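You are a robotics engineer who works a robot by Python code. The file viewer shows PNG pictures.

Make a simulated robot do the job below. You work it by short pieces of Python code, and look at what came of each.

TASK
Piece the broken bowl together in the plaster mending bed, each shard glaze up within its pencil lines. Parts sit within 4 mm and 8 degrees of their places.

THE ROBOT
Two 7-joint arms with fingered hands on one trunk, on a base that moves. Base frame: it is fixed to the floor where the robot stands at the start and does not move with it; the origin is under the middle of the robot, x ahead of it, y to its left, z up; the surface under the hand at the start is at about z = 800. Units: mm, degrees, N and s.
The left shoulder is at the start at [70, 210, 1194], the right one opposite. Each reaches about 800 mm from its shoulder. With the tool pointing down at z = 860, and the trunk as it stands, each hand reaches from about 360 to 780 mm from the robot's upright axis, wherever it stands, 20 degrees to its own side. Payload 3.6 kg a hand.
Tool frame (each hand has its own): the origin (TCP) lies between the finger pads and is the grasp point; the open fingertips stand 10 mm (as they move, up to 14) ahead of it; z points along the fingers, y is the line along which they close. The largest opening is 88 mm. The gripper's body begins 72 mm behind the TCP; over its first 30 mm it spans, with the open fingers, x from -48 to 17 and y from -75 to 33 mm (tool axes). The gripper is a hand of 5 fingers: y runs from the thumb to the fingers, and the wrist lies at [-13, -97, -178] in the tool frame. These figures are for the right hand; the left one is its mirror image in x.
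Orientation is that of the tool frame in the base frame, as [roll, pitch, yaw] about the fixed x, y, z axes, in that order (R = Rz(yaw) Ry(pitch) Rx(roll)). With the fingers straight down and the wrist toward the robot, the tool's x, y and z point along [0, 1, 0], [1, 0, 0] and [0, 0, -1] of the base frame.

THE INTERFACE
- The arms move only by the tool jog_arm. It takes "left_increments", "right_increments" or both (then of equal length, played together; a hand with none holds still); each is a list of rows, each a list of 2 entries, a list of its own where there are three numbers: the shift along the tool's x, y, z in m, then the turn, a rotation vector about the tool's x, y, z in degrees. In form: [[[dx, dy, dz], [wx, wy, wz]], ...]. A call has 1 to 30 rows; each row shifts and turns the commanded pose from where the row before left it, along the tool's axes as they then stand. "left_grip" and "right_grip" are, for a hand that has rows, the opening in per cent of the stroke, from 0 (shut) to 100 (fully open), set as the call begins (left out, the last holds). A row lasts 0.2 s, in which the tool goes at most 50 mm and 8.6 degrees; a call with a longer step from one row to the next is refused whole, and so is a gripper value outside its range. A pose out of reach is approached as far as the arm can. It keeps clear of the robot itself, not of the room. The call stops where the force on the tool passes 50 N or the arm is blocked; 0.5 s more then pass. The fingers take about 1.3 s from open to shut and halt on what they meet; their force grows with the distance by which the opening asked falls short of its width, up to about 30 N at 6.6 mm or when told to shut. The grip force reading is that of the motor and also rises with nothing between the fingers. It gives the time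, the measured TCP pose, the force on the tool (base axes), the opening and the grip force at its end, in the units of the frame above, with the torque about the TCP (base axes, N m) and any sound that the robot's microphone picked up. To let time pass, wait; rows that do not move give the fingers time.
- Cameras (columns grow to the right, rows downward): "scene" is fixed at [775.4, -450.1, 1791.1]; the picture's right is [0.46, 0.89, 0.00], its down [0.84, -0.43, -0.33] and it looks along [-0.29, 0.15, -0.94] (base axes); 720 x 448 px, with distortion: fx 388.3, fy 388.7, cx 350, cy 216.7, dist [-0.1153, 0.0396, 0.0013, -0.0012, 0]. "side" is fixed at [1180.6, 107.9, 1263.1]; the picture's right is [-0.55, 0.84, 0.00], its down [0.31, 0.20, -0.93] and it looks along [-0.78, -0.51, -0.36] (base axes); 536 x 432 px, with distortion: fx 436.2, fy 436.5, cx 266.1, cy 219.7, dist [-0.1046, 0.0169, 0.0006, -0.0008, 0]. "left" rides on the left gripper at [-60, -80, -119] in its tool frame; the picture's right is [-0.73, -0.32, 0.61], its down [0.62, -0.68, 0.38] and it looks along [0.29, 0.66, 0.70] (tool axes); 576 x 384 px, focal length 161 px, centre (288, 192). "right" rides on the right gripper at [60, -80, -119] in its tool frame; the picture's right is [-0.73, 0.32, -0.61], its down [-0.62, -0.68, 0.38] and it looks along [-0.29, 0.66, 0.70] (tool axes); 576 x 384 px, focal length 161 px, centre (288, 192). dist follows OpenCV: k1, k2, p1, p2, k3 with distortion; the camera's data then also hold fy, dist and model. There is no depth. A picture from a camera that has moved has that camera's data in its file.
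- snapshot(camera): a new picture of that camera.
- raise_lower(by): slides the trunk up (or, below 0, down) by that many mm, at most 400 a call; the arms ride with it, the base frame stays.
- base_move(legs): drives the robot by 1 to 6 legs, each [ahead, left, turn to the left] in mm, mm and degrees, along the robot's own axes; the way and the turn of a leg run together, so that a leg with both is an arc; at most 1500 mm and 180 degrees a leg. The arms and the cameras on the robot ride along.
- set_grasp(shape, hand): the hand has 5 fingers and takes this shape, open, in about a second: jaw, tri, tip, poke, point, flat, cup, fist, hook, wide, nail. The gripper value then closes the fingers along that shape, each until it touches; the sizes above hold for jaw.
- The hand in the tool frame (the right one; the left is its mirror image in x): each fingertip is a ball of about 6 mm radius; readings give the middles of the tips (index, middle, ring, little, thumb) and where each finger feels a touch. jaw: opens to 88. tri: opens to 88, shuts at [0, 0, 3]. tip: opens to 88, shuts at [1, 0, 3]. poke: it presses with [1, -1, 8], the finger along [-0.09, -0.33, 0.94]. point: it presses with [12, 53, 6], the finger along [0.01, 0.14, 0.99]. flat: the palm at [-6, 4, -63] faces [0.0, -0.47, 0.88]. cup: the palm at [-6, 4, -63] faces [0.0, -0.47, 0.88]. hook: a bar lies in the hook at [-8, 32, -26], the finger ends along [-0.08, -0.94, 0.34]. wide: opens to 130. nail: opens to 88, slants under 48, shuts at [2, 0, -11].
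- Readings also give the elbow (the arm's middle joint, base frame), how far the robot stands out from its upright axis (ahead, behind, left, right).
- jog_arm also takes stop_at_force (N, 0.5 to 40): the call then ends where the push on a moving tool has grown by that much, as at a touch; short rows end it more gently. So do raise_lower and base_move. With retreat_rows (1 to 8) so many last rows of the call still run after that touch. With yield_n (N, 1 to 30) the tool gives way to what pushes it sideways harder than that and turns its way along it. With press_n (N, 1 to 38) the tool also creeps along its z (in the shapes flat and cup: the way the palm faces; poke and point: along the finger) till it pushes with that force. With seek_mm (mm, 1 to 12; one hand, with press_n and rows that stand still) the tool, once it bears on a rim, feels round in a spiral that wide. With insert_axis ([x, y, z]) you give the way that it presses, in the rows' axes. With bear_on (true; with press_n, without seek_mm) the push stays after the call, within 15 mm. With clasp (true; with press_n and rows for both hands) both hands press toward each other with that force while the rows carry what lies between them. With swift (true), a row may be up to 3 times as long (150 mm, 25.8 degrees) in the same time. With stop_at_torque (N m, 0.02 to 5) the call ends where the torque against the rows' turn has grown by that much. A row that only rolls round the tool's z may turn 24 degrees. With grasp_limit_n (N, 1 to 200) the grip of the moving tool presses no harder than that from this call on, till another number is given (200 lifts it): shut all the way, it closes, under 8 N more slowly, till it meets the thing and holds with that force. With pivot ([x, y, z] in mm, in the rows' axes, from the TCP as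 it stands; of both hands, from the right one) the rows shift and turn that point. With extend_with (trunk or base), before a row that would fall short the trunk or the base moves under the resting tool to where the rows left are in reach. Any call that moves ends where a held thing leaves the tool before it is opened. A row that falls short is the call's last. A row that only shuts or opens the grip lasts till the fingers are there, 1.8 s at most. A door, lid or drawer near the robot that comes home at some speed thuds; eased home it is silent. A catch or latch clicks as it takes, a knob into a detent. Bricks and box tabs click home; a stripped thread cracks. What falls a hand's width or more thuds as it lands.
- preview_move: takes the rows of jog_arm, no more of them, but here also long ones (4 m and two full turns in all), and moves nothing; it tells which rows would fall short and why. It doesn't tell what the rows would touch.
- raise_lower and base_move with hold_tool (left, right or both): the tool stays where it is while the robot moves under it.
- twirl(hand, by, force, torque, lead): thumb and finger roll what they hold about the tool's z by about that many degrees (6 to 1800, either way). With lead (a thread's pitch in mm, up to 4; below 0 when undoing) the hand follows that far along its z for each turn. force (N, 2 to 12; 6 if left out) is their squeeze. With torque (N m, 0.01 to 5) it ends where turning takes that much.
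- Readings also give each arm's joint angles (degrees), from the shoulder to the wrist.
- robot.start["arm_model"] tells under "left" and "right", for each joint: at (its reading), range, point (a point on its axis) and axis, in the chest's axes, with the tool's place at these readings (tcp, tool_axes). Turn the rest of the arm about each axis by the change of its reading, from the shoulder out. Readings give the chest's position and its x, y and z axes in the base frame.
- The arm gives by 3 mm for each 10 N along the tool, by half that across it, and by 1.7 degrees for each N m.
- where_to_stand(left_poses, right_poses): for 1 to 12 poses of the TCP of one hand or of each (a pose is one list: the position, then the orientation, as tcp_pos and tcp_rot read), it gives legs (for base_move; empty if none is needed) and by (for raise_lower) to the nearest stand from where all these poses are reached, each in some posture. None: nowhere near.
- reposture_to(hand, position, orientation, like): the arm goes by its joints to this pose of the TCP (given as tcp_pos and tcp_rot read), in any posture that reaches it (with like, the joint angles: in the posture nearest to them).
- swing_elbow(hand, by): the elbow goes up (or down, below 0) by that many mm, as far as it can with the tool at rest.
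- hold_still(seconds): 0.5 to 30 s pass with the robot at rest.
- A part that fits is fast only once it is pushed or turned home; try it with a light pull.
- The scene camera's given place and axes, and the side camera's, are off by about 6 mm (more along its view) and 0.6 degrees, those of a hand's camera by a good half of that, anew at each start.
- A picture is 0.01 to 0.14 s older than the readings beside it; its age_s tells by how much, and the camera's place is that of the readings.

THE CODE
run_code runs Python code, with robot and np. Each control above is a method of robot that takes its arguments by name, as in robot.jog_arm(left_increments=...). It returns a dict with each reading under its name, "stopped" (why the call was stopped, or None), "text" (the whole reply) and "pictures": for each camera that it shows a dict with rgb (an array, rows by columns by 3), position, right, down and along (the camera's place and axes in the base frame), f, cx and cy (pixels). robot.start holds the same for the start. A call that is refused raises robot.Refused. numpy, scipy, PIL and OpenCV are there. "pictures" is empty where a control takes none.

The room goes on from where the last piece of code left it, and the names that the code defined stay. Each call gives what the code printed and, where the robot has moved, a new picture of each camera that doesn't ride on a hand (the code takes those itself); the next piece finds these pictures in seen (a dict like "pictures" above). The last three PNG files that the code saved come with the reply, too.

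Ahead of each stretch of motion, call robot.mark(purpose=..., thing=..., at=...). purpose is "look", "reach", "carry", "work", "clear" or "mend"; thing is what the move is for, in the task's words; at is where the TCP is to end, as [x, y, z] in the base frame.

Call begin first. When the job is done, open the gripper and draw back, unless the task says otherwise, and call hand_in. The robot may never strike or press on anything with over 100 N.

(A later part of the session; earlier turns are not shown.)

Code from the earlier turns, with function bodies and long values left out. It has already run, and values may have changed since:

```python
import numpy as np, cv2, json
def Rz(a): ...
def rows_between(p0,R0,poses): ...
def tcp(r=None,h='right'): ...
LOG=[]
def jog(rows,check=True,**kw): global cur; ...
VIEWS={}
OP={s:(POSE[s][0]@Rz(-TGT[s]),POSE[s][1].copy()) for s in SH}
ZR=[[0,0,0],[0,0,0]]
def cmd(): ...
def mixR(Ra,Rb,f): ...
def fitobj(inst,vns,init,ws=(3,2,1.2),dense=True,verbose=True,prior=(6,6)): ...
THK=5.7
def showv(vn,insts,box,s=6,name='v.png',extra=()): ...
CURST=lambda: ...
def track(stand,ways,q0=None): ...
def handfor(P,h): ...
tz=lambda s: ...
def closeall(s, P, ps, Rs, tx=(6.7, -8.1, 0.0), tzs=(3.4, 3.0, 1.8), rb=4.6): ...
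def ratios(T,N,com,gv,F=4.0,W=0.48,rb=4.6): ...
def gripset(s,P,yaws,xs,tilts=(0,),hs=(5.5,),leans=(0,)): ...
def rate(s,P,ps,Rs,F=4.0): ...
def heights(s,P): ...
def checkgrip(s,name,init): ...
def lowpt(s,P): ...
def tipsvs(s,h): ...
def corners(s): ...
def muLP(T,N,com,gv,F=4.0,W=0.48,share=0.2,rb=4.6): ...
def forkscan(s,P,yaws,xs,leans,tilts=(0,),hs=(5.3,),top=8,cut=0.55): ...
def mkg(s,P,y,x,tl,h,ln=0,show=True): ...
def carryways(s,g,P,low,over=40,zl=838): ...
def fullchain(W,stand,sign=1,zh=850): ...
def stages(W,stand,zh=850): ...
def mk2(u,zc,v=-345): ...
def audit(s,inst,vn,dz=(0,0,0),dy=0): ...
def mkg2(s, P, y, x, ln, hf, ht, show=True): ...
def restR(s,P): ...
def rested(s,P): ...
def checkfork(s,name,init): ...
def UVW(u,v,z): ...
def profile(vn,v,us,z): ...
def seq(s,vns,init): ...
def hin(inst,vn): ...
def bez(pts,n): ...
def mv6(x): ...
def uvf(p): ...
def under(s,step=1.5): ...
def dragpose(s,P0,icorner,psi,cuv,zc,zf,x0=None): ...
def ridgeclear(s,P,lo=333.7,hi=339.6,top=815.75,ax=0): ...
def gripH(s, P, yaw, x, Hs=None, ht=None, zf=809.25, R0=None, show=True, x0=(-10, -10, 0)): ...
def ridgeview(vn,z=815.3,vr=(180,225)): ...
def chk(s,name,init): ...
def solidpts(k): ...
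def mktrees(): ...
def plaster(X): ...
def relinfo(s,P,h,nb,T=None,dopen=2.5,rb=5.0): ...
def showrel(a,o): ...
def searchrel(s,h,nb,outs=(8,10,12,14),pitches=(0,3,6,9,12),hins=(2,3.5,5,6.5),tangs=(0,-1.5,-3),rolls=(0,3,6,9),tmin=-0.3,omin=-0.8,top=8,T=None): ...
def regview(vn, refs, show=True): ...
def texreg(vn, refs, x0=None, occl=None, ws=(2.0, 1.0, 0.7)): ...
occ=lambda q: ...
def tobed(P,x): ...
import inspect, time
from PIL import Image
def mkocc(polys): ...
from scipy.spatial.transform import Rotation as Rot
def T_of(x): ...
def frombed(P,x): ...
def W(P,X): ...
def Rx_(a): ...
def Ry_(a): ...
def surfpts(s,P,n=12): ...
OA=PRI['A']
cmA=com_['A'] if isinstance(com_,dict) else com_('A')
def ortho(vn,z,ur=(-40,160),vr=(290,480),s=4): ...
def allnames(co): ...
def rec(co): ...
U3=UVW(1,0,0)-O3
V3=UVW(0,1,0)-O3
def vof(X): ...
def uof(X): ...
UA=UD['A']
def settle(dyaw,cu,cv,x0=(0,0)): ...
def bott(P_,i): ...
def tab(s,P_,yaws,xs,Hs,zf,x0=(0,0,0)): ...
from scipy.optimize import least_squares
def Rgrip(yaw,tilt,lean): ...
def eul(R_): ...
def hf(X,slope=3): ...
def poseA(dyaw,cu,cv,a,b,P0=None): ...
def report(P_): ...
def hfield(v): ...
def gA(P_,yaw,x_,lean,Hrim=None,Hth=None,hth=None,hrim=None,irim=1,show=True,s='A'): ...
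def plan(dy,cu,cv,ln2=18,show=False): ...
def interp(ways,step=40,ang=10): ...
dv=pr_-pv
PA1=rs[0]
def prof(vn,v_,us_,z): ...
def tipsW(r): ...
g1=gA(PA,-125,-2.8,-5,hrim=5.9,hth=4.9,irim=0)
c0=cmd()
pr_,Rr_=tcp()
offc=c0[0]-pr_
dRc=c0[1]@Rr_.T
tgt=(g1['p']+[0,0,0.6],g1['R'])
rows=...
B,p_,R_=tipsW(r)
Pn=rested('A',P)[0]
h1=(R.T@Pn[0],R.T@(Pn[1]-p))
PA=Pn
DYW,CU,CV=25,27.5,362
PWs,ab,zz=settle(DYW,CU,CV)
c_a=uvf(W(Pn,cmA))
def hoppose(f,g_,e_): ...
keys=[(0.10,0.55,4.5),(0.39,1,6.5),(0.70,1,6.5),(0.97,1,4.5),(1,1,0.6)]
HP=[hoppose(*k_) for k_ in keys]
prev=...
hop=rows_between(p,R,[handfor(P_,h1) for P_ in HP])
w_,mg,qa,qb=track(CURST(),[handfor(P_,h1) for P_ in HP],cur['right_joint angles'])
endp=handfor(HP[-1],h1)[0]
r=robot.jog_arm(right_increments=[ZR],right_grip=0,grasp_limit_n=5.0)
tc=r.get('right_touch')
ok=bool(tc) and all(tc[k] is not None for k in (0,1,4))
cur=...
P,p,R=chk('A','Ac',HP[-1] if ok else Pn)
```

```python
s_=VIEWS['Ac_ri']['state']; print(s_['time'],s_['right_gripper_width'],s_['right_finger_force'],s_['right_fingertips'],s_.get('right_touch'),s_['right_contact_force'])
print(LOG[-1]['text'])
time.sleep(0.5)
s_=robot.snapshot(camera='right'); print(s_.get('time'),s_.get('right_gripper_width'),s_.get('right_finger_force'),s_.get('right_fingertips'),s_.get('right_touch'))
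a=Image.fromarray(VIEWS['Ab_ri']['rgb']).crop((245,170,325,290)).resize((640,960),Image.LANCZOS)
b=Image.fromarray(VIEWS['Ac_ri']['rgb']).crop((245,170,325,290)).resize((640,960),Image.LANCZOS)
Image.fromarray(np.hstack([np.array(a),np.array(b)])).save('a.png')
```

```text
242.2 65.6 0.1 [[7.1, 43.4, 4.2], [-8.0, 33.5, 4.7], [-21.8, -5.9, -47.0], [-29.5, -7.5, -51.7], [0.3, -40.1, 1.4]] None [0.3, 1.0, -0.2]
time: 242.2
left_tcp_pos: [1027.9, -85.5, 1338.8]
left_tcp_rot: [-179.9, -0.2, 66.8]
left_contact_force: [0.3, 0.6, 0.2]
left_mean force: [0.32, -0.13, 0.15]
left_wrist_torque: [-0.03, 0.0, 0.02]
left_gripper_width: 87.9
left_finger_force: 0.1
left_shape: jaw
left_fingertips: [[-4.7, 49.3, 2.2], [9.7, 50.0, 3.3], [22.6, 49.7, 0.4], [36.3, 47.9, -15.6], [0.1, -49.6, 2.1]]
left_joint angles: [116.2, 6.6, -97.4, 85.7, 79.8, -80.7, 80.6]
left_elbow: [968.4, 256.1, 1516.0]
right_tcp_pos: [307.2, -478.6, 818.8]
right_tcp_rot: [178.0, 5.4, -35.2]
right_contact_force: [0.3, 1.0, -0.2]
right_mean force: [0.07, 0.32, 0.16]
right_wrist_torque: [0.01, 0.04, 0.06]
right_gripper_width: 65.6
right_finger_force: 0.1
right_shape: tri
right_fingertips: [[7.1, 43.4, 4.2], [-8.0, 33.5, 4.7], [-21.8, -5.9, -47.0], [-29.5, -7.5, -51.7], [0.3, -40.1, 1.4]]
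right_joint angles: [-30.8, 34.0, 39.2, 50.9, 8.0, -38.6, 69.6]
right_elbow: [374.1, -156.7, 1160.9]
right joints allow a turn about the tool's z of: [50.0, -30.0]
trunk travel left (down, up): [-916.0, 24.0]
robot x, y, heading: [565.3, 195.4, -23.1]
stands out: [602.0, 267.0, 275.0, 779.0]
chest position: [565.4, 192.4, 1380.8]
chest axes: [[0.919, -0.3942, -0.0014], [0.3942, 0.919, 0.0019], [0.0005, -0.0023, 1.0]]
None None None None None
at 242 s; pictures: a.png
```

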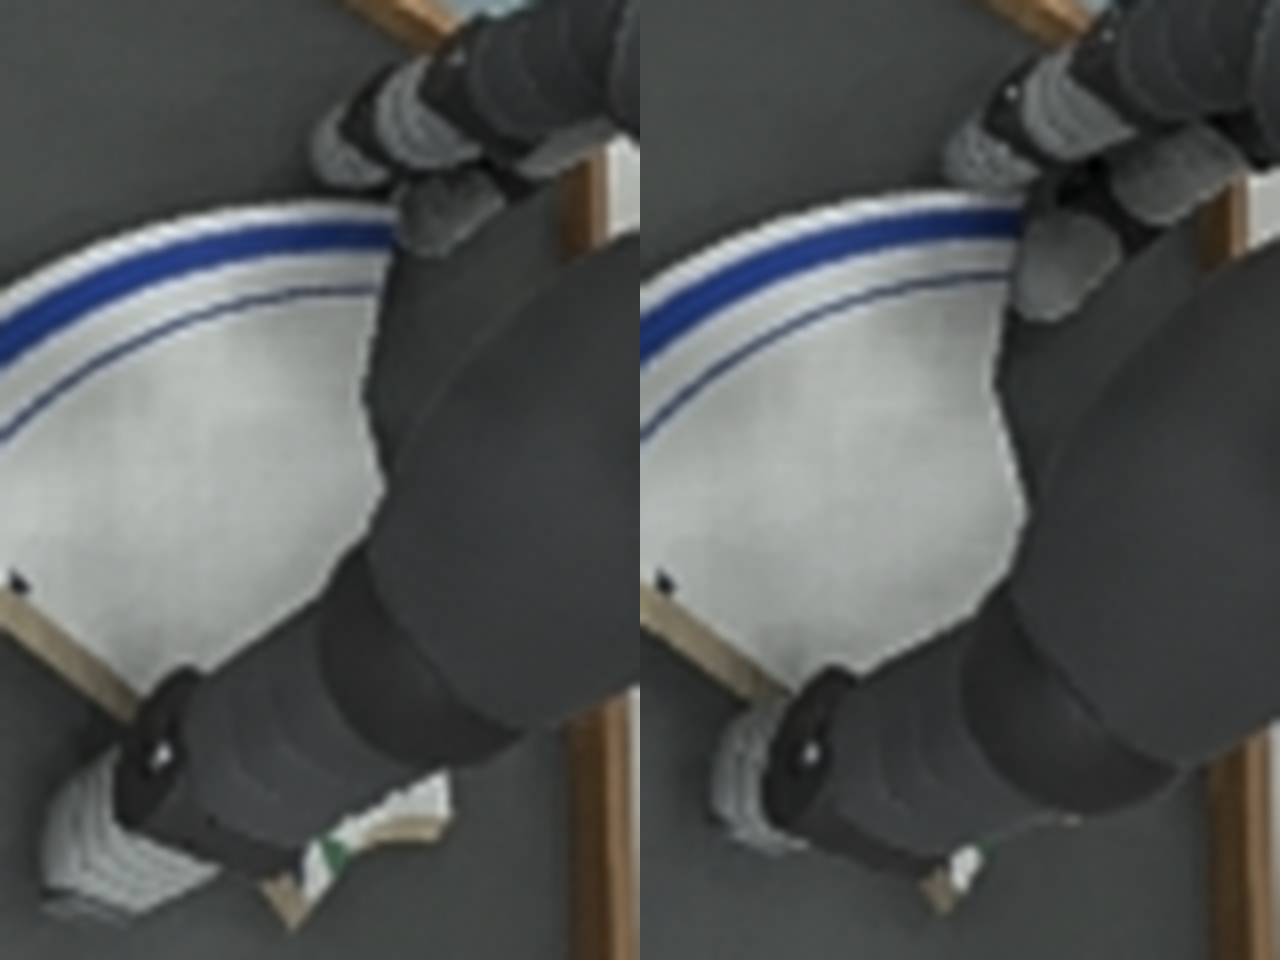

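```python
def showr(r_):
    print(r_['time'],r_['stopped'],r_['right_tcp_pos'],r_['right_tcp_rot'],'w',r_['right_gripper_width'],'ff',r_['right_finger_force'],'F',r_['right_contact_force'],[r_['right_fingertips'][k] for k in (0,1,4)],r_.get('right_touch'),[l for l in r_['text'].split('\n') if 'sound' in l or 'heard' in l])
r=robot.jog_arm(right_increments=[ZR],right_grip=0,grasp_limit_n=5.0); LOG.append(r); cur=r
tc=r.get('right_touch'); ok=bool(tc) and all(tc[k] is not None for k in (0,1,4)) and r['right_finger_force']>2.5 and r['right_gripper_width']>60
if ok:
    r2=robot.jog_arm(right_increments=hop); LOG.append(r2); cur=r2
showr(r)
if ok: showr(r2)
print(ok)
P,p,R=chk('A','Ad',HP[-1] if ok else Pn)
showv('Ad_ri',['A@Ad'],(200,150,400,330),s=6,name='v.png')
```

```text
243.1 None [307.2, -478.5, 819.0] [178.0, 5.4, -35.2] w 61.4 ff 0.0 F [-0.3, -0.2, 0.5] [[7.3, 46.5, 3.0], [-7.3, 19.7, 3.3], [-0.1, -41.0, 1.6]] [None, [-3.3, 18.7, 4.2], None, None, [1.3, -35.4, 5.1]] []
False
A@Ad edges {'Ad_ri': 39} dense ['Ad_ri'] sd [0.51 0.27 1.02 1.17 0.35 0.12]
tcp [ 305.76 -479.99  817.71] Y [ 40.6  37.9 -38. ] H [4.3 7.8 8.6] [[-0.51, -0.72, -0.48], [0.93, -0.3, -0.22], [-0.08, 0.91, -0.42]] com [ 3.8 -7.8  0.2] | COM uv [ 73.3 368.8 816.9] tilt [-2.   0.7  0. ] low 812.4 thumb z 814.2
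at 243 s; pictures: scene, side, v.png
```

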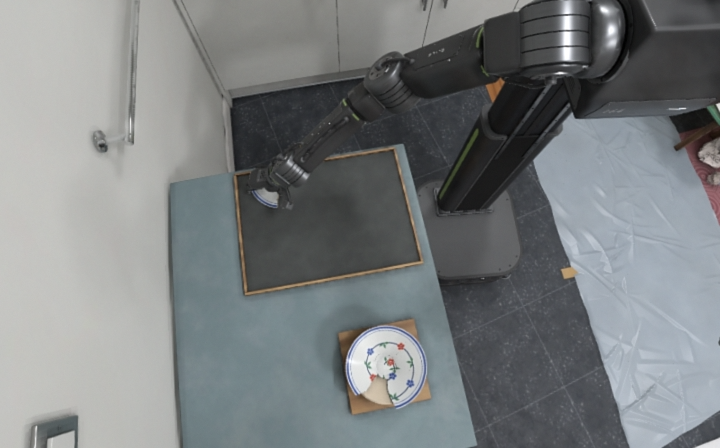

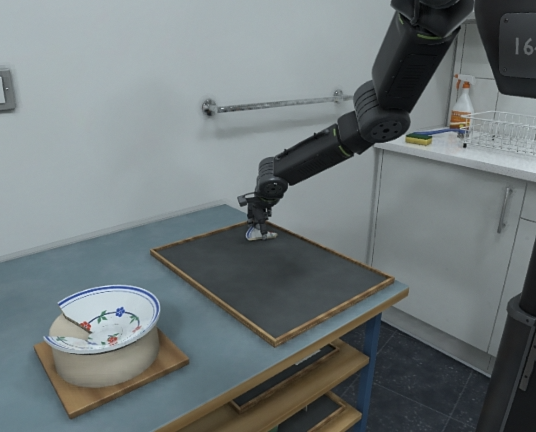

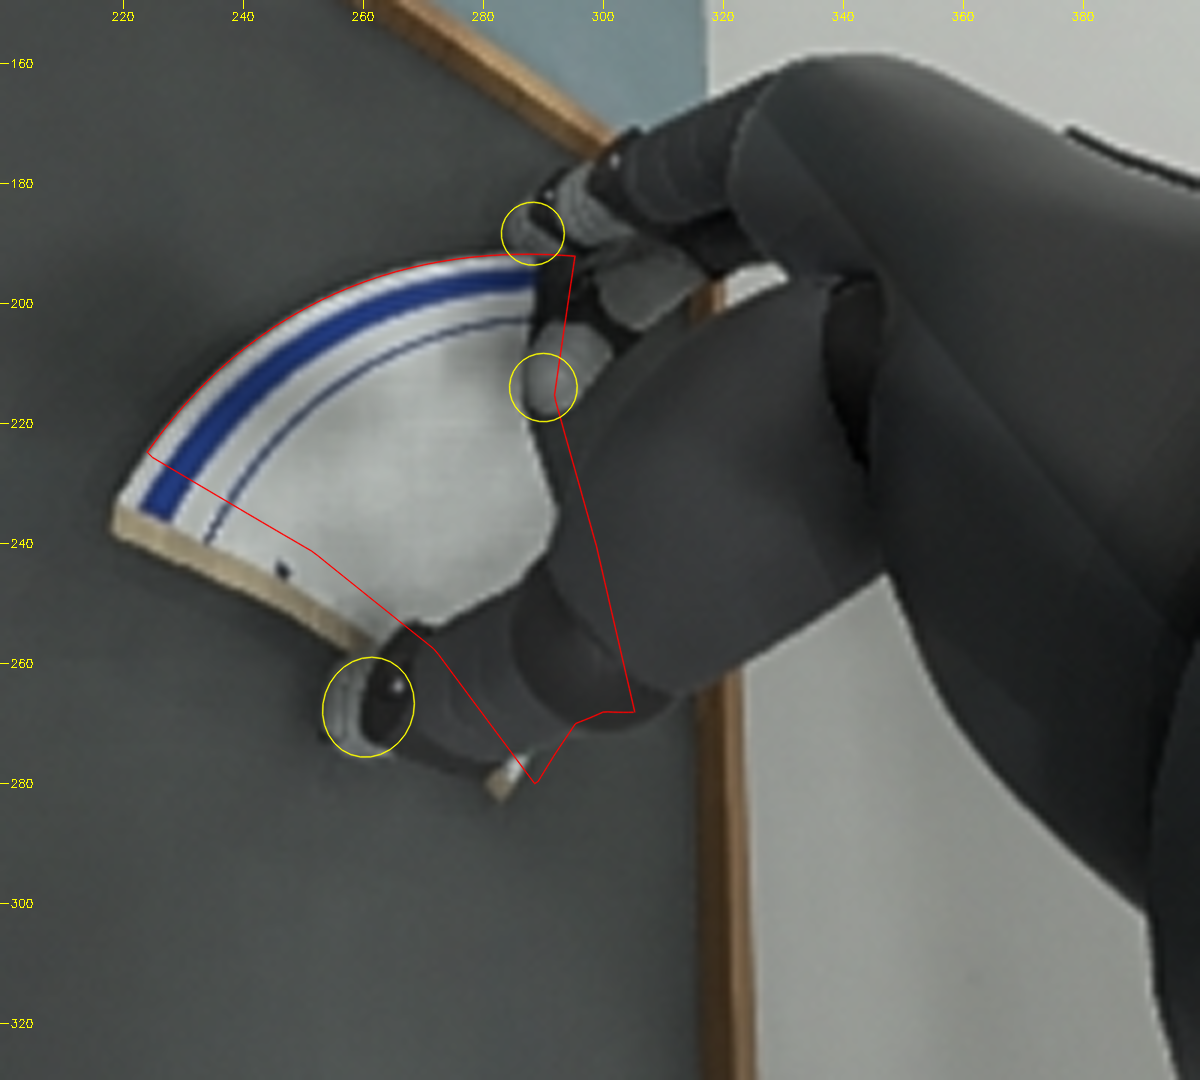

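```python
best=None
for dyw in (2,4,6):
    c_=W(Pn,cmA); P0=(Rz(dyw)@Pn[0],c_+R[:,0]*2.5+R[:,1]*1.5-Rz(dyw)@Pn[0]@cmA)
    fitobj('A@Ad',['Ad_ri'],P0,ws=(2,1.2,1.0)); P=OP['A@Ad']
    print(np.round(uvf(W(P,cmA)),1),np.round(np.degrees(Rot.from_matrix(P[0]@Pn[0].T).as_rotvec()),1),np.round(R.T@(W(P,cmA)-p),1),'corner',np.round(R.T@(W(P,OA[272])-p),1))
print('before: corner',np.round(h1[0]@OA[272]+h1[1],1))
showv('Ad_ri',['A@Ad'],(200,150,400,330),s=6,name='v.png')
```

```text
A@Ad edges {'Ad_ri': 45} dense ['Ad_ri'] sd [0.27 0.14 0.31 0.27 0.29 0.1 ]
[ 75.6 366.8 814.6] [-1.6 -2.6  4. ] [  5.5 -10.4   2.2] corner [ 3.9 40.2 -3.1]
A@Ad edges {'Ad_ri': 46} dense ['Ad_ri'] sd [0.29 0.15 0.37 0.31 0.29 0.09]
[ 77.1 365.3 815.5] [-2.2 -3.5  4.9] [  6.4 -12.4   1.2] corner [ 5.5 38.3 -4.1]
A@Ad edges {'Ad_ri': 51} dense ['Ad_ri'] sd [0.26 0.14 0.35 0.3  0.28 0.1 ]
[ 76.  366.4 814.3] [-1.2 -2.8  4.7] [  5.8 -11.    2.5] corner [ 4.9 39.7 -2.5]
before: corner [-1.5 40.8 -0.8]
at 243 s; pictures: v.png
```

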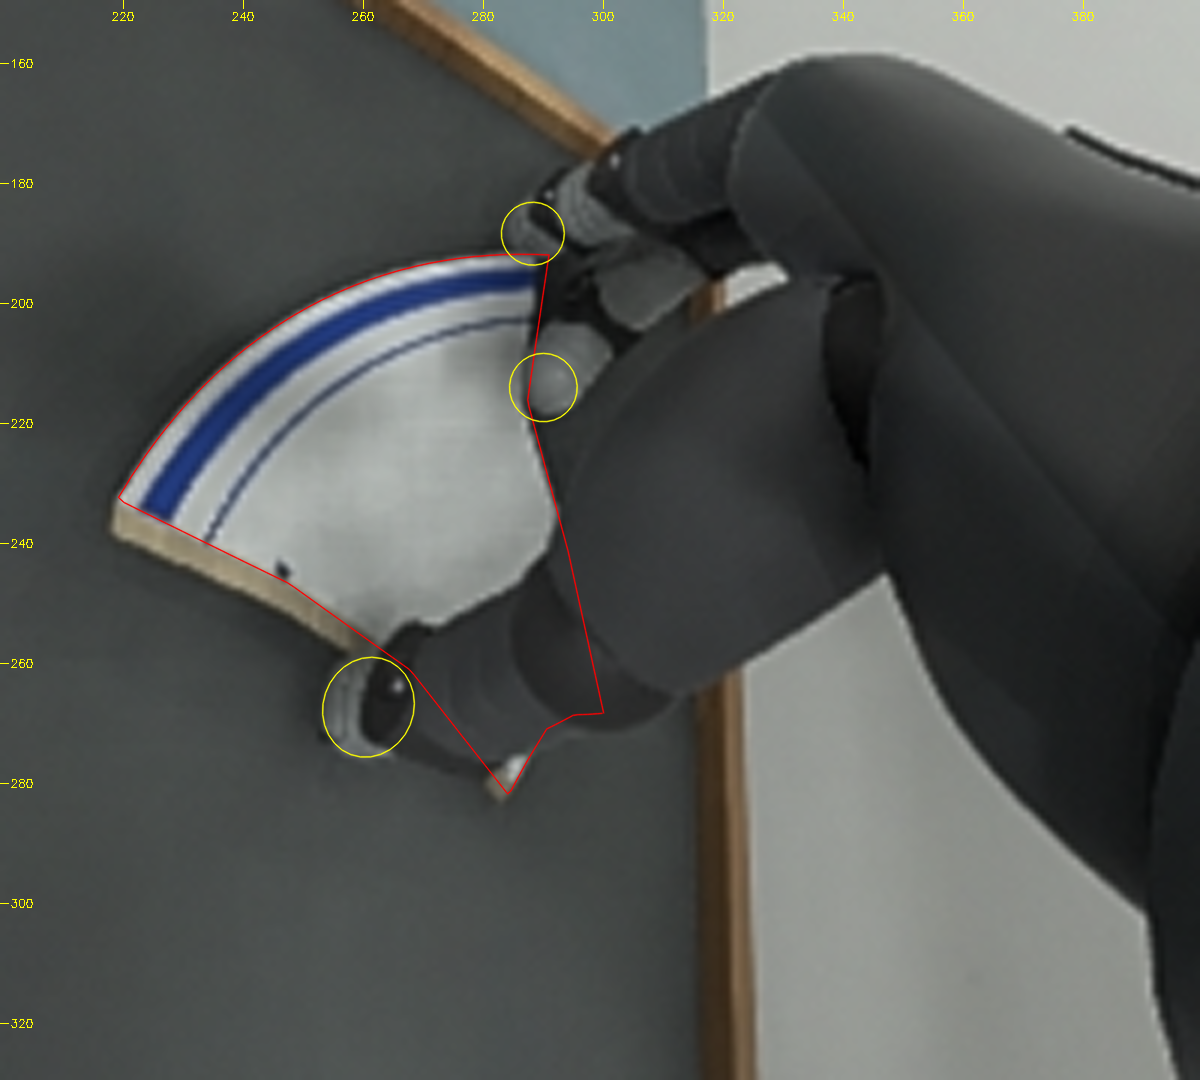

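```python
TX=(7.7,-7.7,0.0); TZ=(3.7,3.4,2.4); RB=5.6
def evalg(P_,p_,R_,show=True,s='A'):
    T,N,d,H,B=closeall(s,P_,p_[None],R_[None],tx=TX,tzs=TZ,rb=RB); T,N,H,B=T[0],N[0],H[0],B[0]
    com=R_.T@(W(P_,cmA)-p_); hh=B[:,2]-hf(B,99)
    ct=R_.T@(W(P_,OA[272])-p_); cb=R_.T@(W(P_,OA[272]-[0,0,THK])-p_)
    if show: print('Y',np.round(T[:,1],1),'H',np.round(H,1),np.round(N,2).tolist(),'com',np.round(com,1),'h',np.round(hh,1),'u',np.round(uof(B)),'corner top',np.round(ct,1),'bot',np.round(cb,1))
    return dict(p=p_,R=R_,T=T,N=N,H=H,B=B,com=com,h=hh,hand=(R_.T@P_[0],R_.T@(P_[1]-p_)))
def gB(P_,yaw,lean,Nm=0.38,hrim=6.2,hth=5.0,show=True):
    c_=W(P_,cmA)
    def mk(y):
        R_=Rgrip(yaw,y[0],lean); return c_+R_@np.array([y[2],10.0,y[1]]),R_
    def res(y):
        g=evalg(P_,*mk(y),show=False); return np.array([g['h'][0]-hrim,g['h'][2]-hth,(g['N'][1,0]-Nm)*6])
    R_=Rgrip(yaw,1,lean); cb=R_.T@(W(P_,OA[272]-[0,0,4.5])-c_)
    y0=(1.5,-3,cb[0]+5.6)
    o=least_squares(res,y0,jac=lambda y:np.array([(res(y+e_*0.2)-res(y-e_*0.2))/0.4 for e_ in np.eye(3)]).T,max_nfev=30)
    p_,R_=mk(o.x); g=evalg(P_,p_,R_,show=False)
    p_=p_+R_[:,1]*(g['T'][1,1]*0.7+g['T'][0,1]*0.3+g['T'][2,1])/2
    if show: print('yaw',round(yaw,1),'lean',lean,'tilt %.1f cost %.2f'%(o.x[0],o.cost),end=' ')
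    return evalg(P_,p_,R_,show=show)
print('as it was:',end=' '); _=evalg(Pn,*handfor(Pn,h1))
Pn2=rested('A',P)[0]; print(np.round(uvf(W(Pn2,cmA)),1))
for yw in (-120,-122.5,-125):
    for ln in (-5,-10): g=gB(Pn2,yw,ln)
```

```text
as it was: Y [ 40.   42.7 -40.6] H [0.9 5.4 4.3] [[-0.49, -0.75, -0.45], [0.76, -0.64, 0.1], [0.02, 0.95, 0.33]] com [ 3.3 -9.7  4.5] h [5.7 7.5 4.9] u [62. 47. 80.] corner top [-1.5 40.8 -0.8] bot [-3.5 39.1  4.2]
[ 76.  366.4 812.5]
yaw -120 lean -5 tilt 2.3 cost 0.00 Y [ 37.2  43.7 -41.8] H [-0.4  3.   4.4] [[-0.54, -0.75, -0.4], [0.38, -0.91, -0.16], [0.01, 0.94, 0.33]] com [  0.5 -10.9   5. ] h [6.2 8.1 5. ] u [72. 56. 83.] corner top [-4.5 39.5 -0.1] bot [-6.6 37.8  4.9]
yaw -120 lean -10 tilt 2.8 cost 0.00 Y [ 36.8  44.1 -41.9] H [-0.5  1.4  4.4] [[-0.58, -0.75, -0.33], [0.38, -0.91, -0.19], [0.04, 0.94, 0.34]] com [  0.2 -11.1   5.3] h [6.2 9.5 5. ] u [73. 56. 83.] corner top [-5.2 39.4  1.1] bot [-6.8 37.6  6.2]
yaw -122.5 lean -5 tilt 2.3 cost 0.00 Y [ 36.8  43.9 -41.8] H [-0.4  3.1  4.7] [[-0.57, -0.72, -0.39], [0.38, -0.92, -0.13], [0.05, 0.94, 0.33]] com [ -1.6 -10.9   5.2] h [6.2 8.1 5. ] u [72. 56. 86.] corner top [-4.4 39.7 -0.1] bot [-6.6 38.   4.9]
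yaw -122.5 lean -10 tilt 2.8 cost 0.00 Y [ 36.4  44.3 -41.9] H [-0.6  1.5  4.7] [[-0.61, -0.72, -0.32], [0.38, -0.91, -0.17], [0.08, 0.94, 0.33]] com [ -1.9 -11.    5.7] h [6.2 9.6 5. ] u [73. 56. 87.] corner top [-5.1 39.6  1.1] bot [-6.8 37.9  6.3]
yaw -125 lean -5 tilt 2.3 cost 0.00 Y [ 36.5  44.2 -41.9] H [-0.5  3.2  5. ] [[-0.6, -0.7, -0.38], [0.38, -0.92, -0.11], [0.09, 0.94, 0.32]] com [ -3.7 -10.7   5.4] h [6.2 8.2 5. ] u [72. 55. 89.] corner top [-4.3 39.9 -0.1] bot [-6.5 38.4  5. ]
yaw -125 lean -10 tilt 2.8 cost 0.00 Y [ 36.   44.5 -42. ] H [-0.6  1.6  5.1] [[-0.64, -0.7, -0.31], [0.38, -0.91, -0.14], [0.14, 0.93, 0.33]] com [ -4.  -10.8   6.1] h [6.2 9.6 5. ] u [73. 56. 90.] corner top [-5.1 39.9  1.1] bot [-6.8 38.3  6.3]
at 243 s; pictures: none, as the robot has not moved
```

```python
g1=gB(Pn2,-121,-4,Nm=0.40,hrim=5.8,hth=5.0)
tg=(g1['p'],g1['R']); dt=R.T@(tg[0]-p); print(np.round(dt,2),np.round(np.degrees(Rot.from_matrix(R.T@tg[1]).as_rotvec()),1))
ways=[(p+R[:,1]*dt[1]*0.3,R),(p+R[:,1]*dt[1]*0.6,R),(p+R[:,1]*dt[1]*0.9,R),(p+R[:,1]*dt[1]+R[:,0]*dt[0]*0.15,mixR(R,tg[1],0.15)),(p+R[:,1]*dt[1]+R[:,0]*dt[0]*0.6+R[:,2]*dt[2]*0.6,mixR(R,tg[1],0.6)),tg]
rows=rows_between(p,R,ways); print(np.round(np.array(rows).reshape(len(rows),6)*[1e3,1e3,1e3,1,1,1],1))
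robot.mark(purpose='mend',thing='grip on the last shard (A)',at=[float(v) for v in tg[0]])
r=jog(rows,right_grip=97)
P,p,R=chk('A','Ae',Pn2)
Pn3=rested('A',P)[0]; _=evalg(P,p,R); _=evalg(Pn3,p,R)
showv('Ae_ri',['A@Ae'],(200,150,400,330),s=6,name='v.png')
```

```text
yaw -121 lean -4 tilt 1.9 cost 0.00 Y [ 37.2  43.6 -41.7] H [0.1 3.9 4.4] [[-0.51, -0.72, -0.47], [0.4, -0.91, -0.13], [0.02, 0.95, 0.32]] com [  0.1 -10.8   4.8] h [5.8 7.4 5. ] u [72. 55. 84.] corner top [-3.9 39.6 -0.8] bot [-6.1 38.   4.2]
[ 6.45 -0.25 -0.55] [-0.2  1.6 -4.1]
[[-0.  -0.1 -0.   0.   0.   0. ]
 [-0.  -0.1 -0.   0.   0.   0. ]
 [ 0.  -0.1  0.   0.   0.   0. ]
 [ 1.  -0.  -0.  -0.   0.2 -0.6]
 [ 2.9  0.  -0.3 -0.1  0.7 -1.8]
 [ 2.6  0.1 -0.2 -0.1  0.6 -1.6]]
t 245.1 stop None pos [313.0, -483.2, 819.5] rot [178.2, 3.9, -31.4] F [0.2, 1.0, -0.6] T [0.02, 0.0, 0.0] w 84.3 ff 0.0
   tips [[7.6, 47.6, 2.4], [-6.1, 49.4, 3.0], [-0.2, -49.3, 2.5]] q [-32.1, 34.1, 38.7, 51.8, 10.8, -35.2, 66.7] chest [565.4, 192.3, 1380.8]
    right joints allow a turn about the tool's z of [50.0, -30.0]
A@Ae edges {'Ae_ri': 60} dense ['Ae_ri'] sd [0.15 0.08 0.2  0.2  0.23 0.08]
tcp [ 312.74 -483.66  819.79] Y [ 33.4  40.2 -42.7] H [1.6 4.8 3. ] [[-0.53, -0.72, -0.44], [0.36, -0.93, -0.12], [0.04, 0.95, 0.3]] com [ -0.8 -13.2   4.9] | COM uv [ 77.2 363.6 814.5] tilt [ 1.4 -0.1  0. ] low 809.9 thumb z 816.3
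Y [ 33.9  41.1 -43.8] H [1.4 5.1 3.6] [[-0.53, -0.72, -0.44], [0.32, -0.94, -0.14], [0.04, 0.95, 0.3]] com [ -0.8 -13.2   4.9] h [7.8 9.4 7.2] u [74. 57. 86.] corner top [-3.9 37.2 -1.9] bot [-6.1 35.7  3.2]
Y [ 35.6  41.2 -43.4] H [-1.8  2.4  1.9] [[-0.63, -0.76, -0.15], [0.56, -0.83, -0.01], [0.03, 0.95, 0.32]] com [ -0.7 -13.2   7. ] h [7.8 9.4 7.2] u [73. 57. 86.] corner top [-3.6 37.3  1.2] bot [-5.9 35.7  6.2]
at 245 s; pictures: scene, side, v.png
```

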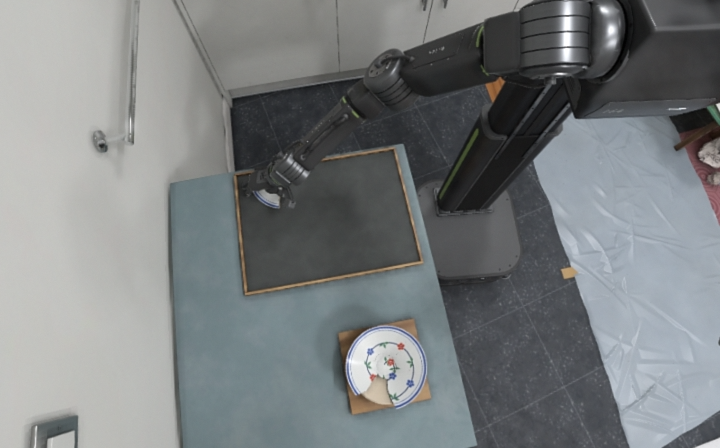

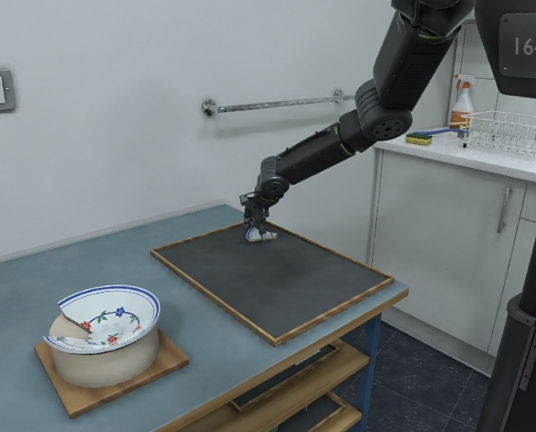

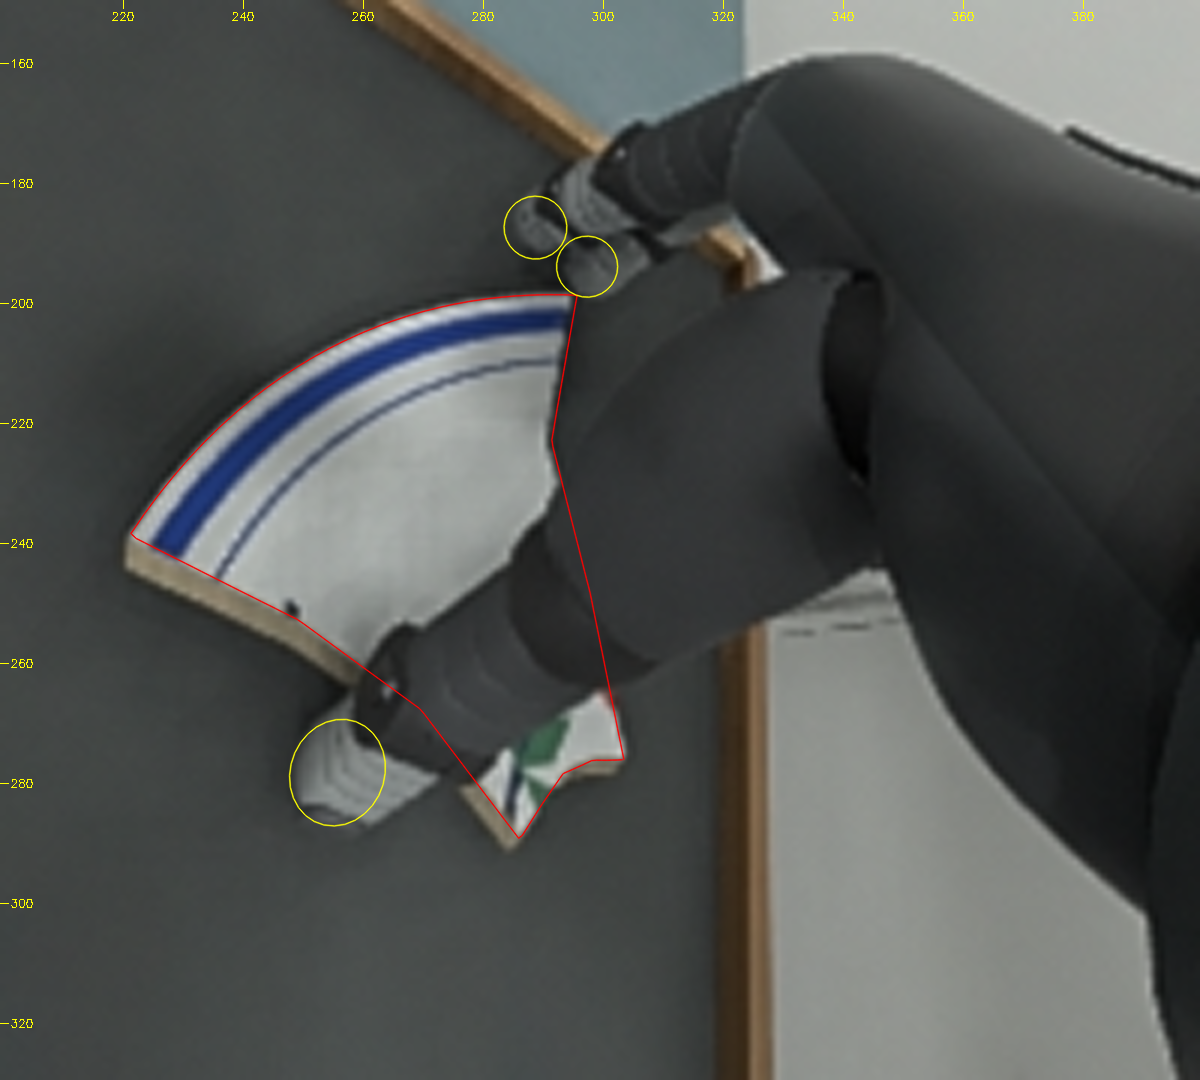

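```python
dz=W(P,cmA)[2]-812.5; print(dz)
for v_ in (300,320):
    print(v_,[int(c_[0]) for c_ in prof('Ae_ri',v_,np.arange(-6,12,1.0),815.3+dz)])
Pn=(P[0],P[1]-[0,0,dz]); pn=p-[0,0,dz]+R[:,1]*(-1.4)+R[:,2]*0.3
h1=(R.T@Pn[0],R.T@(Pn[1]-pn)); _=evalg(Pn,pn,R)
PA=rested('A',Pn)[0]
DYW,CU,CV=21,28,361
PWs,ab,zz=settle(DYW,CU,CV); print(np.round(ab,1),report(PWs))
c_a=uvf(W(Pn,cmA))
keys=[(0.10,0.55,4.5),(0.39,1,6.5),(0.70,1,6.5),(0.97,1,4.5),(1,1,0.8)]
HP=[hoppose(*k_) for k_ in keys]
for P_ in HP: X=W(P_,UA); print('clear %.1f'%((X[:,2]-hf(X)).min()),end=' ')
hop=rows_between(pn,R,[handfor(P_,h1) for P_ in HP])
print(np.round(np.array(hop).reshape(len(hop),6)*[1e3,1e3,1e3,1,1,1],1), [round(float(np.linalg.norm(r_[1])),1) for r_ in hop])
_=evalg(HP[-1],*handfor(HP[-1],h1))
print(robot.preview_move(right_increments=hop)['text'][:100])
```

```text
2.0155427526832455
300 [140, 138, 139, 142, 148, 130, 106, 109, 113, 118, 121, 96, 64, 56, 55, 55, 55, 52]
320 [143, 143, 143, 146, 143, 133, 120, 111, 117, 120, 121, 90, 66, 56, 55, 56, 56, 54]
Y [ 35.1  42.5 -42.5] H [1.7 5.4 4. ] [[-0.53, -0.72, -0.44], [0.31, -0.94, -0.15], [0.04, 0.95, 0.3]] com [ -0.8 -11.8   4.6] h [5.5 7.  4.9] u [74. 57. 86.] corner top [-3.9 38.6 -2.2] bot [-6.1 37.1  2.9]
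[ 1.7 -6.6]  cR u29 h8.3 thL u19 h7.2 cL u63 h6.6 thR u8 h7.8 inR u-22 h17.0 inL u-9 h16.1
clear 5.2 clear 7.1 clear 7.1 clear 4.2 clear 0.3 [[ -4.4   1.3  -6.   -0.1  -3.7  -2.2]
 [-13.    2.2  -1.5  -0.2  -2.9  -6.2]
 [-13.7   0.6   2.7  -0.4   0.2  -6.5]
 [-11.6  -1.    4.3  -0.4   0.2  -5.7]
 [ -0.6  -0.2   3.9  -0.    0.   -0.6]] [4.3, 6.8, 6.5, 5.7, 0.6]
Y [ 35.1  42.5 -42.5] H [1.7 5.4 4. ] [[-0.53, -0.72, -0.44], [0.31, -0.94, -0.15], [0.04, 0.95, 0.3]] com [ -0.8 -11.8   4.6] h [ 6.8  9.8 10.3] u [42. 28. 26.] corner top [-3.9 38.6 -2.2] bot [-6.1 37.1  2.9]
every row is in reach
right fingertips at the last pose, as now bent (base frame): [[270.0, -517.0,
at 245 s; pictures: scene, side
```

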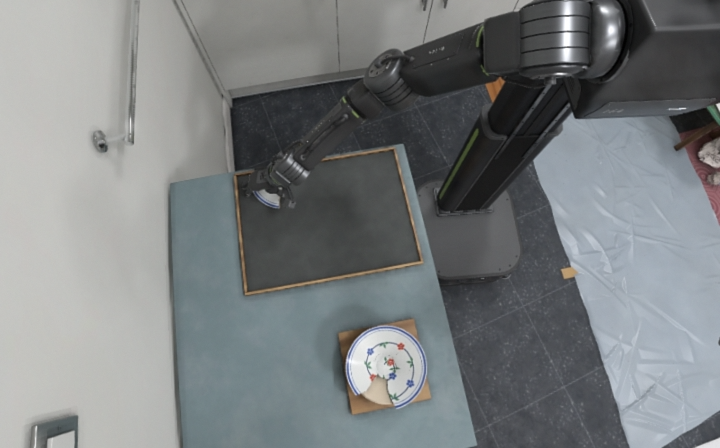

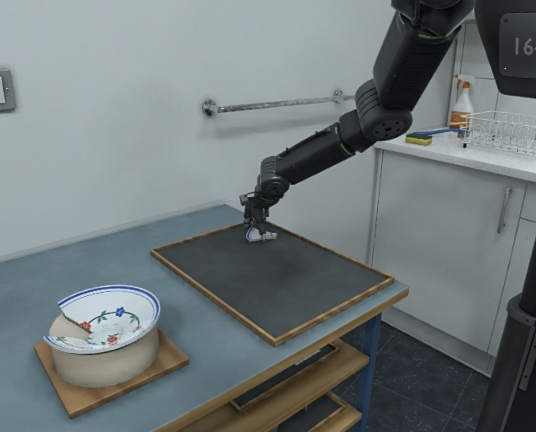

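```python
endp=handfor(HP[-1],h1)[0]
robot.mark(purpose='carry',thing='last shard (A): prop its narrow end on the tray frame for a firm grip',at=[float(v) for v in endp])
rs_=[]
r=robot.jog_arm(right_increments=[[[-0.0004,-0.0014,0.0002],[0,0,0]],ZR,ZR,ZR],right_grip=0,grasp_limit_n=5.0); rs_.append(r)
def good(r):
    tc=r.get('right_touch'); return bool(tc) and tc[4] is not None and (tc[0] is not None or tc[1] is not None) and r['right_finger_force']>2.5 and r['right_fingertips'][1][1]>35 and r['right_fingertips'][4][1]<-36
if not good(r) and r['right_fingertips'][1][1]>37 and r['right_fingertips'][0][1]>28:
    r=robot.jog_arm(right_increments=[ZR],right_grip=0,grasp_limit_n=5.0); rs_.append(r)
ok=good(r)
if ok: r=robot.jog_arm(right_increments=hop); rs_.append(r)
LOG+=rs_; cur=r
for r_ in rs_: showr(r_)
print(ok)
P,p,R=chk('A','Af',HP[-1] if ok else Pn)
_=evalg(P,p,R)
showv('Af_ri',['A@Af'],(200,150,400,330),s=6,name='v.png')
```

```text
246.5 None [314.0, -481.0, 817.7] [178.3, 3.9, -31.4] w 64.1 ff 0.0 F [0.6, 0.0, 0.9] [[6.8, 31.9, 3.7], [-7.3, 31.1, 3.0], [0.9, -47.7, 1.7]] [[3.7, 27.4, 2.2], [-2.1, 29.3, 6.1], None, None, [0.9, -42.2, 4.1]] []
False
A@Af edges {'Af_ri': 43} dense ['Af_ri'] sd [0.21 0.11 0.26 0.27 0.27 0.1 ]
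tcp [ 313.47 -481.71  818.74] Y [ 28.5  33.8 -48. ] H [4.4 7.9 5.1] [[-0.56, -0.71, -0.43], [0.71, -0.57, -0.41], [0.07, 0.95, 0.29]] com [ -0.1 -17.9   3. ] | COM uv [ 79.3 357.1 815.2] tilt [ 2.2  0.9 -0. ] low 809.7 thumb z 815.1
Y [ 29.   34.7 -49.1] H [4.2 8.3 5.8] [[-0.56, -0.71, -0.43], [0.64, -0.64, -0.42], [0.07, 0.96, 0.28]] com [ -0.1 -17.9   3. ] h [6.6 8.1 6. ] u [75. 59. 87.] corner top [-2.  32.5 -4.1] bot [-4.1 31.1  1. ]
at 247 s; pictures: scene, side, v.png
```

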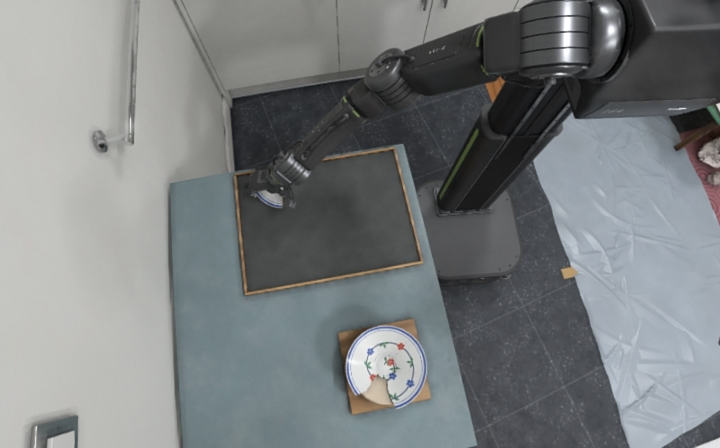

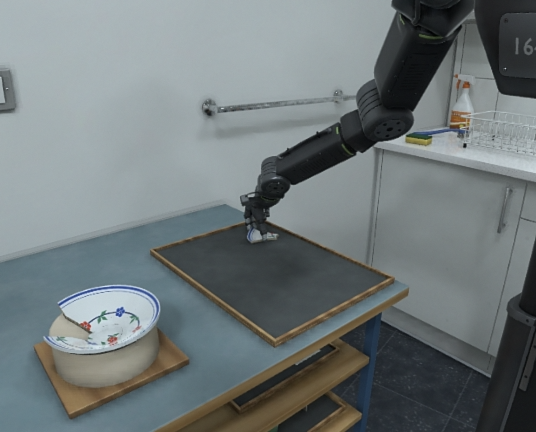

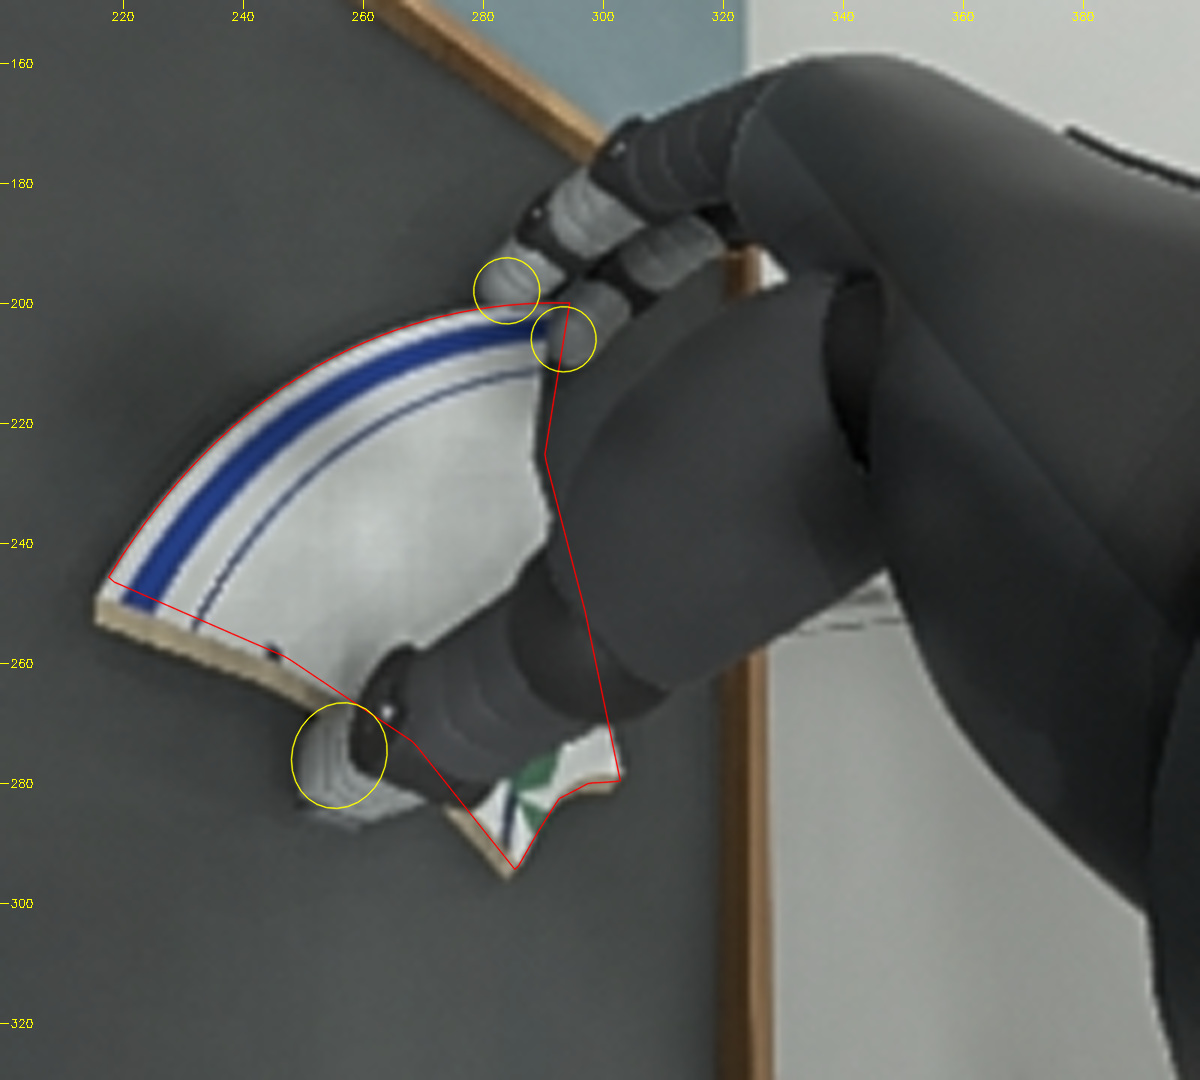

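```python
Pk=P
for dyw,dx in ((2,1.0),(3.5,2.0),(1,2.0)):
    c_=W(Pk,cmA); P0=(Rz(dyw)@Pk[0],c_+R[:,0]*dx+R[:,2]*1.0-Rz(dyw)@Pk[0]@cmA)
    fitobj('A@Af',['Af_ri'],P0,ws=(2,1.2,1.0)); P=OP['A@Af']
    print(np.round(uvf(W(P,cmA)),1),np.round(np.degrees(Rot.from_matrix(P[0]@PA[0].T).as_rotvec()),1),end=' '); _=evalg(P,p,R)
showv('Af_ri',['A@Af'],(200,170,340,310),s=8,name='v.png')
```

```text
A@Af edges {'Af_ri': 58} dense ['Af_ri'] sd [0.14 0.07 0.2  0.18 0.23 0.07]
[ 79.3 356.9 813.8] [-1.5 -0.1  2.9] Y [ 30.4  33.6 -49. ] H [2.8 7.8 4.2] [[-0.54, -0.72, -0.43], [0.86, -0.48, -0.18], [0.09, 0.95, 0.29]] com [ -0.1 -18.2   4.4] h [6.6 8.  6. ] u [75. 59. 87.] corner top [-0.7 32.3 -2.7] bot [-2.9 30.9  2.4]
A@Af edges {'Af_ri': 58} dense ['Af_ri'] sd [0.14 0.07 0.2  0.18 0.23 0.07]
[ 79.3 356.9 813.8] [-1.5 -0.1  2.9] Y [ 30.4  33.6 -49. ] H [2.8 7.8 4.2] [[-0.54, -0.72, -0.43], [0.86, -0.48, -0.18], [0.09, 0.95, 0.29]] com [ -0.  -18.2   4.4] h [6.6 8.  6. ] u [75. 59. 87.] corner top [-0.7 32.3 -2.7] bot [-2.9 30.9  2.4]
A@Af edges {'Af_ri': 58} dense ['Af_ri'] sd [0.14 0.07 0.2  0.18 0.23 0.07]
[ 79.4 356.9 813.8] [-1.5 -0.1  2.9] Y [ 30.4  33.6 -49. ] H [2.8 7.8 4.2] [[-0.54, -0.72, -0.43], [0.86, -0.48, -0.18], [0.09, 0.95, 0.29]] com [ -0.  -18.2   4.4] h [6.6 8.  6. ] u [75. 59. 87.] corner top [-0.7 32.3 -2.7] bot [-2.9 30.9  2.4]
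at 247 s; pictures: v.png
```

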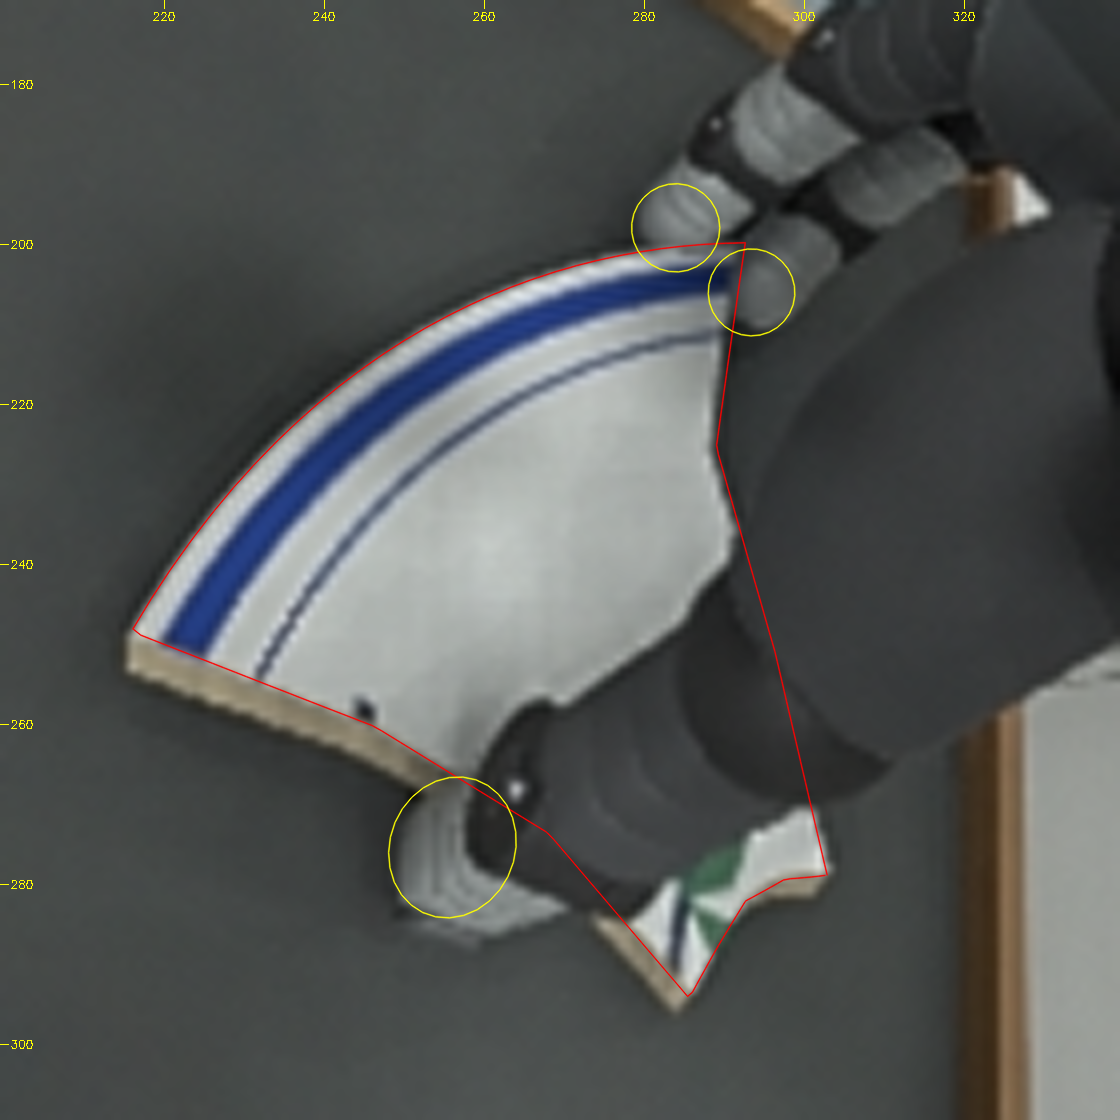

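```python
def mkhop(P,p,R,DY_,CU_,CV_,keys):
    global Pn,h1,PA,DYW,CU,CV,PWs,ab,zz,c_a,HP
    dz=W(P,cmA)[2]-812.55
    Pn=(P[0],P[1]-[0,0,dz]); pn=p-[0,0,dz]; h1=(R.T@Pn[0],R.T@(Pn[1]-pn)); PA=rested('A',Pn)[0]
    DYW,CU,CV=DY_,CU_,CV_; PWs,ab,zz=settle(DYW,CU,CV); c_a=uvf(W(Pn,cmA))
    HP=[hoppose(*k_) for k_ in keys]
    return rows_between(pn,R,[handfor(P_,h1) for P_ in HP])
hop=mkhop(P,p,R,18,28.5,354,[(0.10,0.55,4.5),(0.39,1,6.5),(0.70,1,6.5),(0.97,1,4.5),(1,1,1.0)])
print(report(PWs)); print(np.round(np.array(hop).reshape(len(hop),6)*[1e3,1e3,1e3,1,1,1],1))
pvw=robot.preview_move(right_increments=hop)['text']; print(pvw[:30])
assert pvw.startswith('every row')
rs_=[]
r=robot.jog_arm(right_increments=[ZR],right_grip=0,grasp_limit_n=5.0); rs_.append(r)
def good(r):
    tc=r.get('right_touch'); return bool(tc) and tc[4] is not None and tc[0] is not None and r['right_finger_force']>2.5 and r['right_fingertips'][1][1]>20 and r['right_fingertips'][0][1]>24
ok=good(r)
if ok: r=robot.jog_arm(right_increments=hop); rs_.append(r)
LOG+=rs_; cur=r
for r_ in rs_: showr(r_)
print(ok)
P,p,R=chk('A','Ag',HP[-1] if ok else Pn)
_=evalg(P,p,R)
showv('Ag_ri',['A@Ag'],(200,150,400,330),s=6,name='v.png')
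```

```text
cR u29 h8.6 thL u20 h7.0 cL u64 h6.3 thR u9 h7.9 inR u-22 h16.9 inL u-8 h15.8
[[ -4.4   1.3  -6.1  -0.3  -3.6  -1.9]
 [-13.    2.3  -1.6  -0.3  -2.9  -5.3]
 [-13.7   0.9   2.8  -0.4   0.2  -5.6]
 [-11.6  -0.5   4.4  -0.3   0.1  -4.8]
 [ -0.7  -0.2   3.7  -0.    0.   -0.5]]
every row is in reach
right fi
247.4 None [314.0, -481.0, 817.8] [178.3, 3.9, -31.3] w 58.7 ff 0.0 F [-1.0, -0.8, 1.1] [[6.8, 31.9, 3.7], [-7.2, 20.6, 3.9], [0.1, -49.8, 1.4]] [[3.4, 28.8, 2.6], [-3.2, 19.8, 5.0], None, None, [1.2, -43.6, 3.3]] []
False
A@Ag edges {'Ag_ri': 50} dense ['Ag_ri'] sd [0.19 0.1  0.23 0.21 0.24 0.1 ]
tcp [ 313.36 -481.78  818.84] Y [ 28.6  28.1 -49.6] H [4.4 7.7 5.3] [[-0.56, -0.71, -0.42], [0.91, -0.37, -0.18], [0.11, 0.95, 0.3]] com [  0.7 -19.5   3.1] | COM uv [ 80.4 355.9 815.1] tilt [ 1.9  1.6 -0. ] low 809.5 thumb z 815.2
Y [ 29.1  29.8 -50.7] H [4.2 8.5 6. ] [[-0.56, -0.71, -0.42], [0.89, -0.37, -0.27], [0.1, 0.96, 0.26]] com [  0.7 -19.5   3.1] h [6.6 8.  6.1] u [75. 60. 88.] corner top [ 0.1 31.  -3.6] bot [-2.  29.6  1.5]
at 247 s; pictures: scene, side, v.png
```

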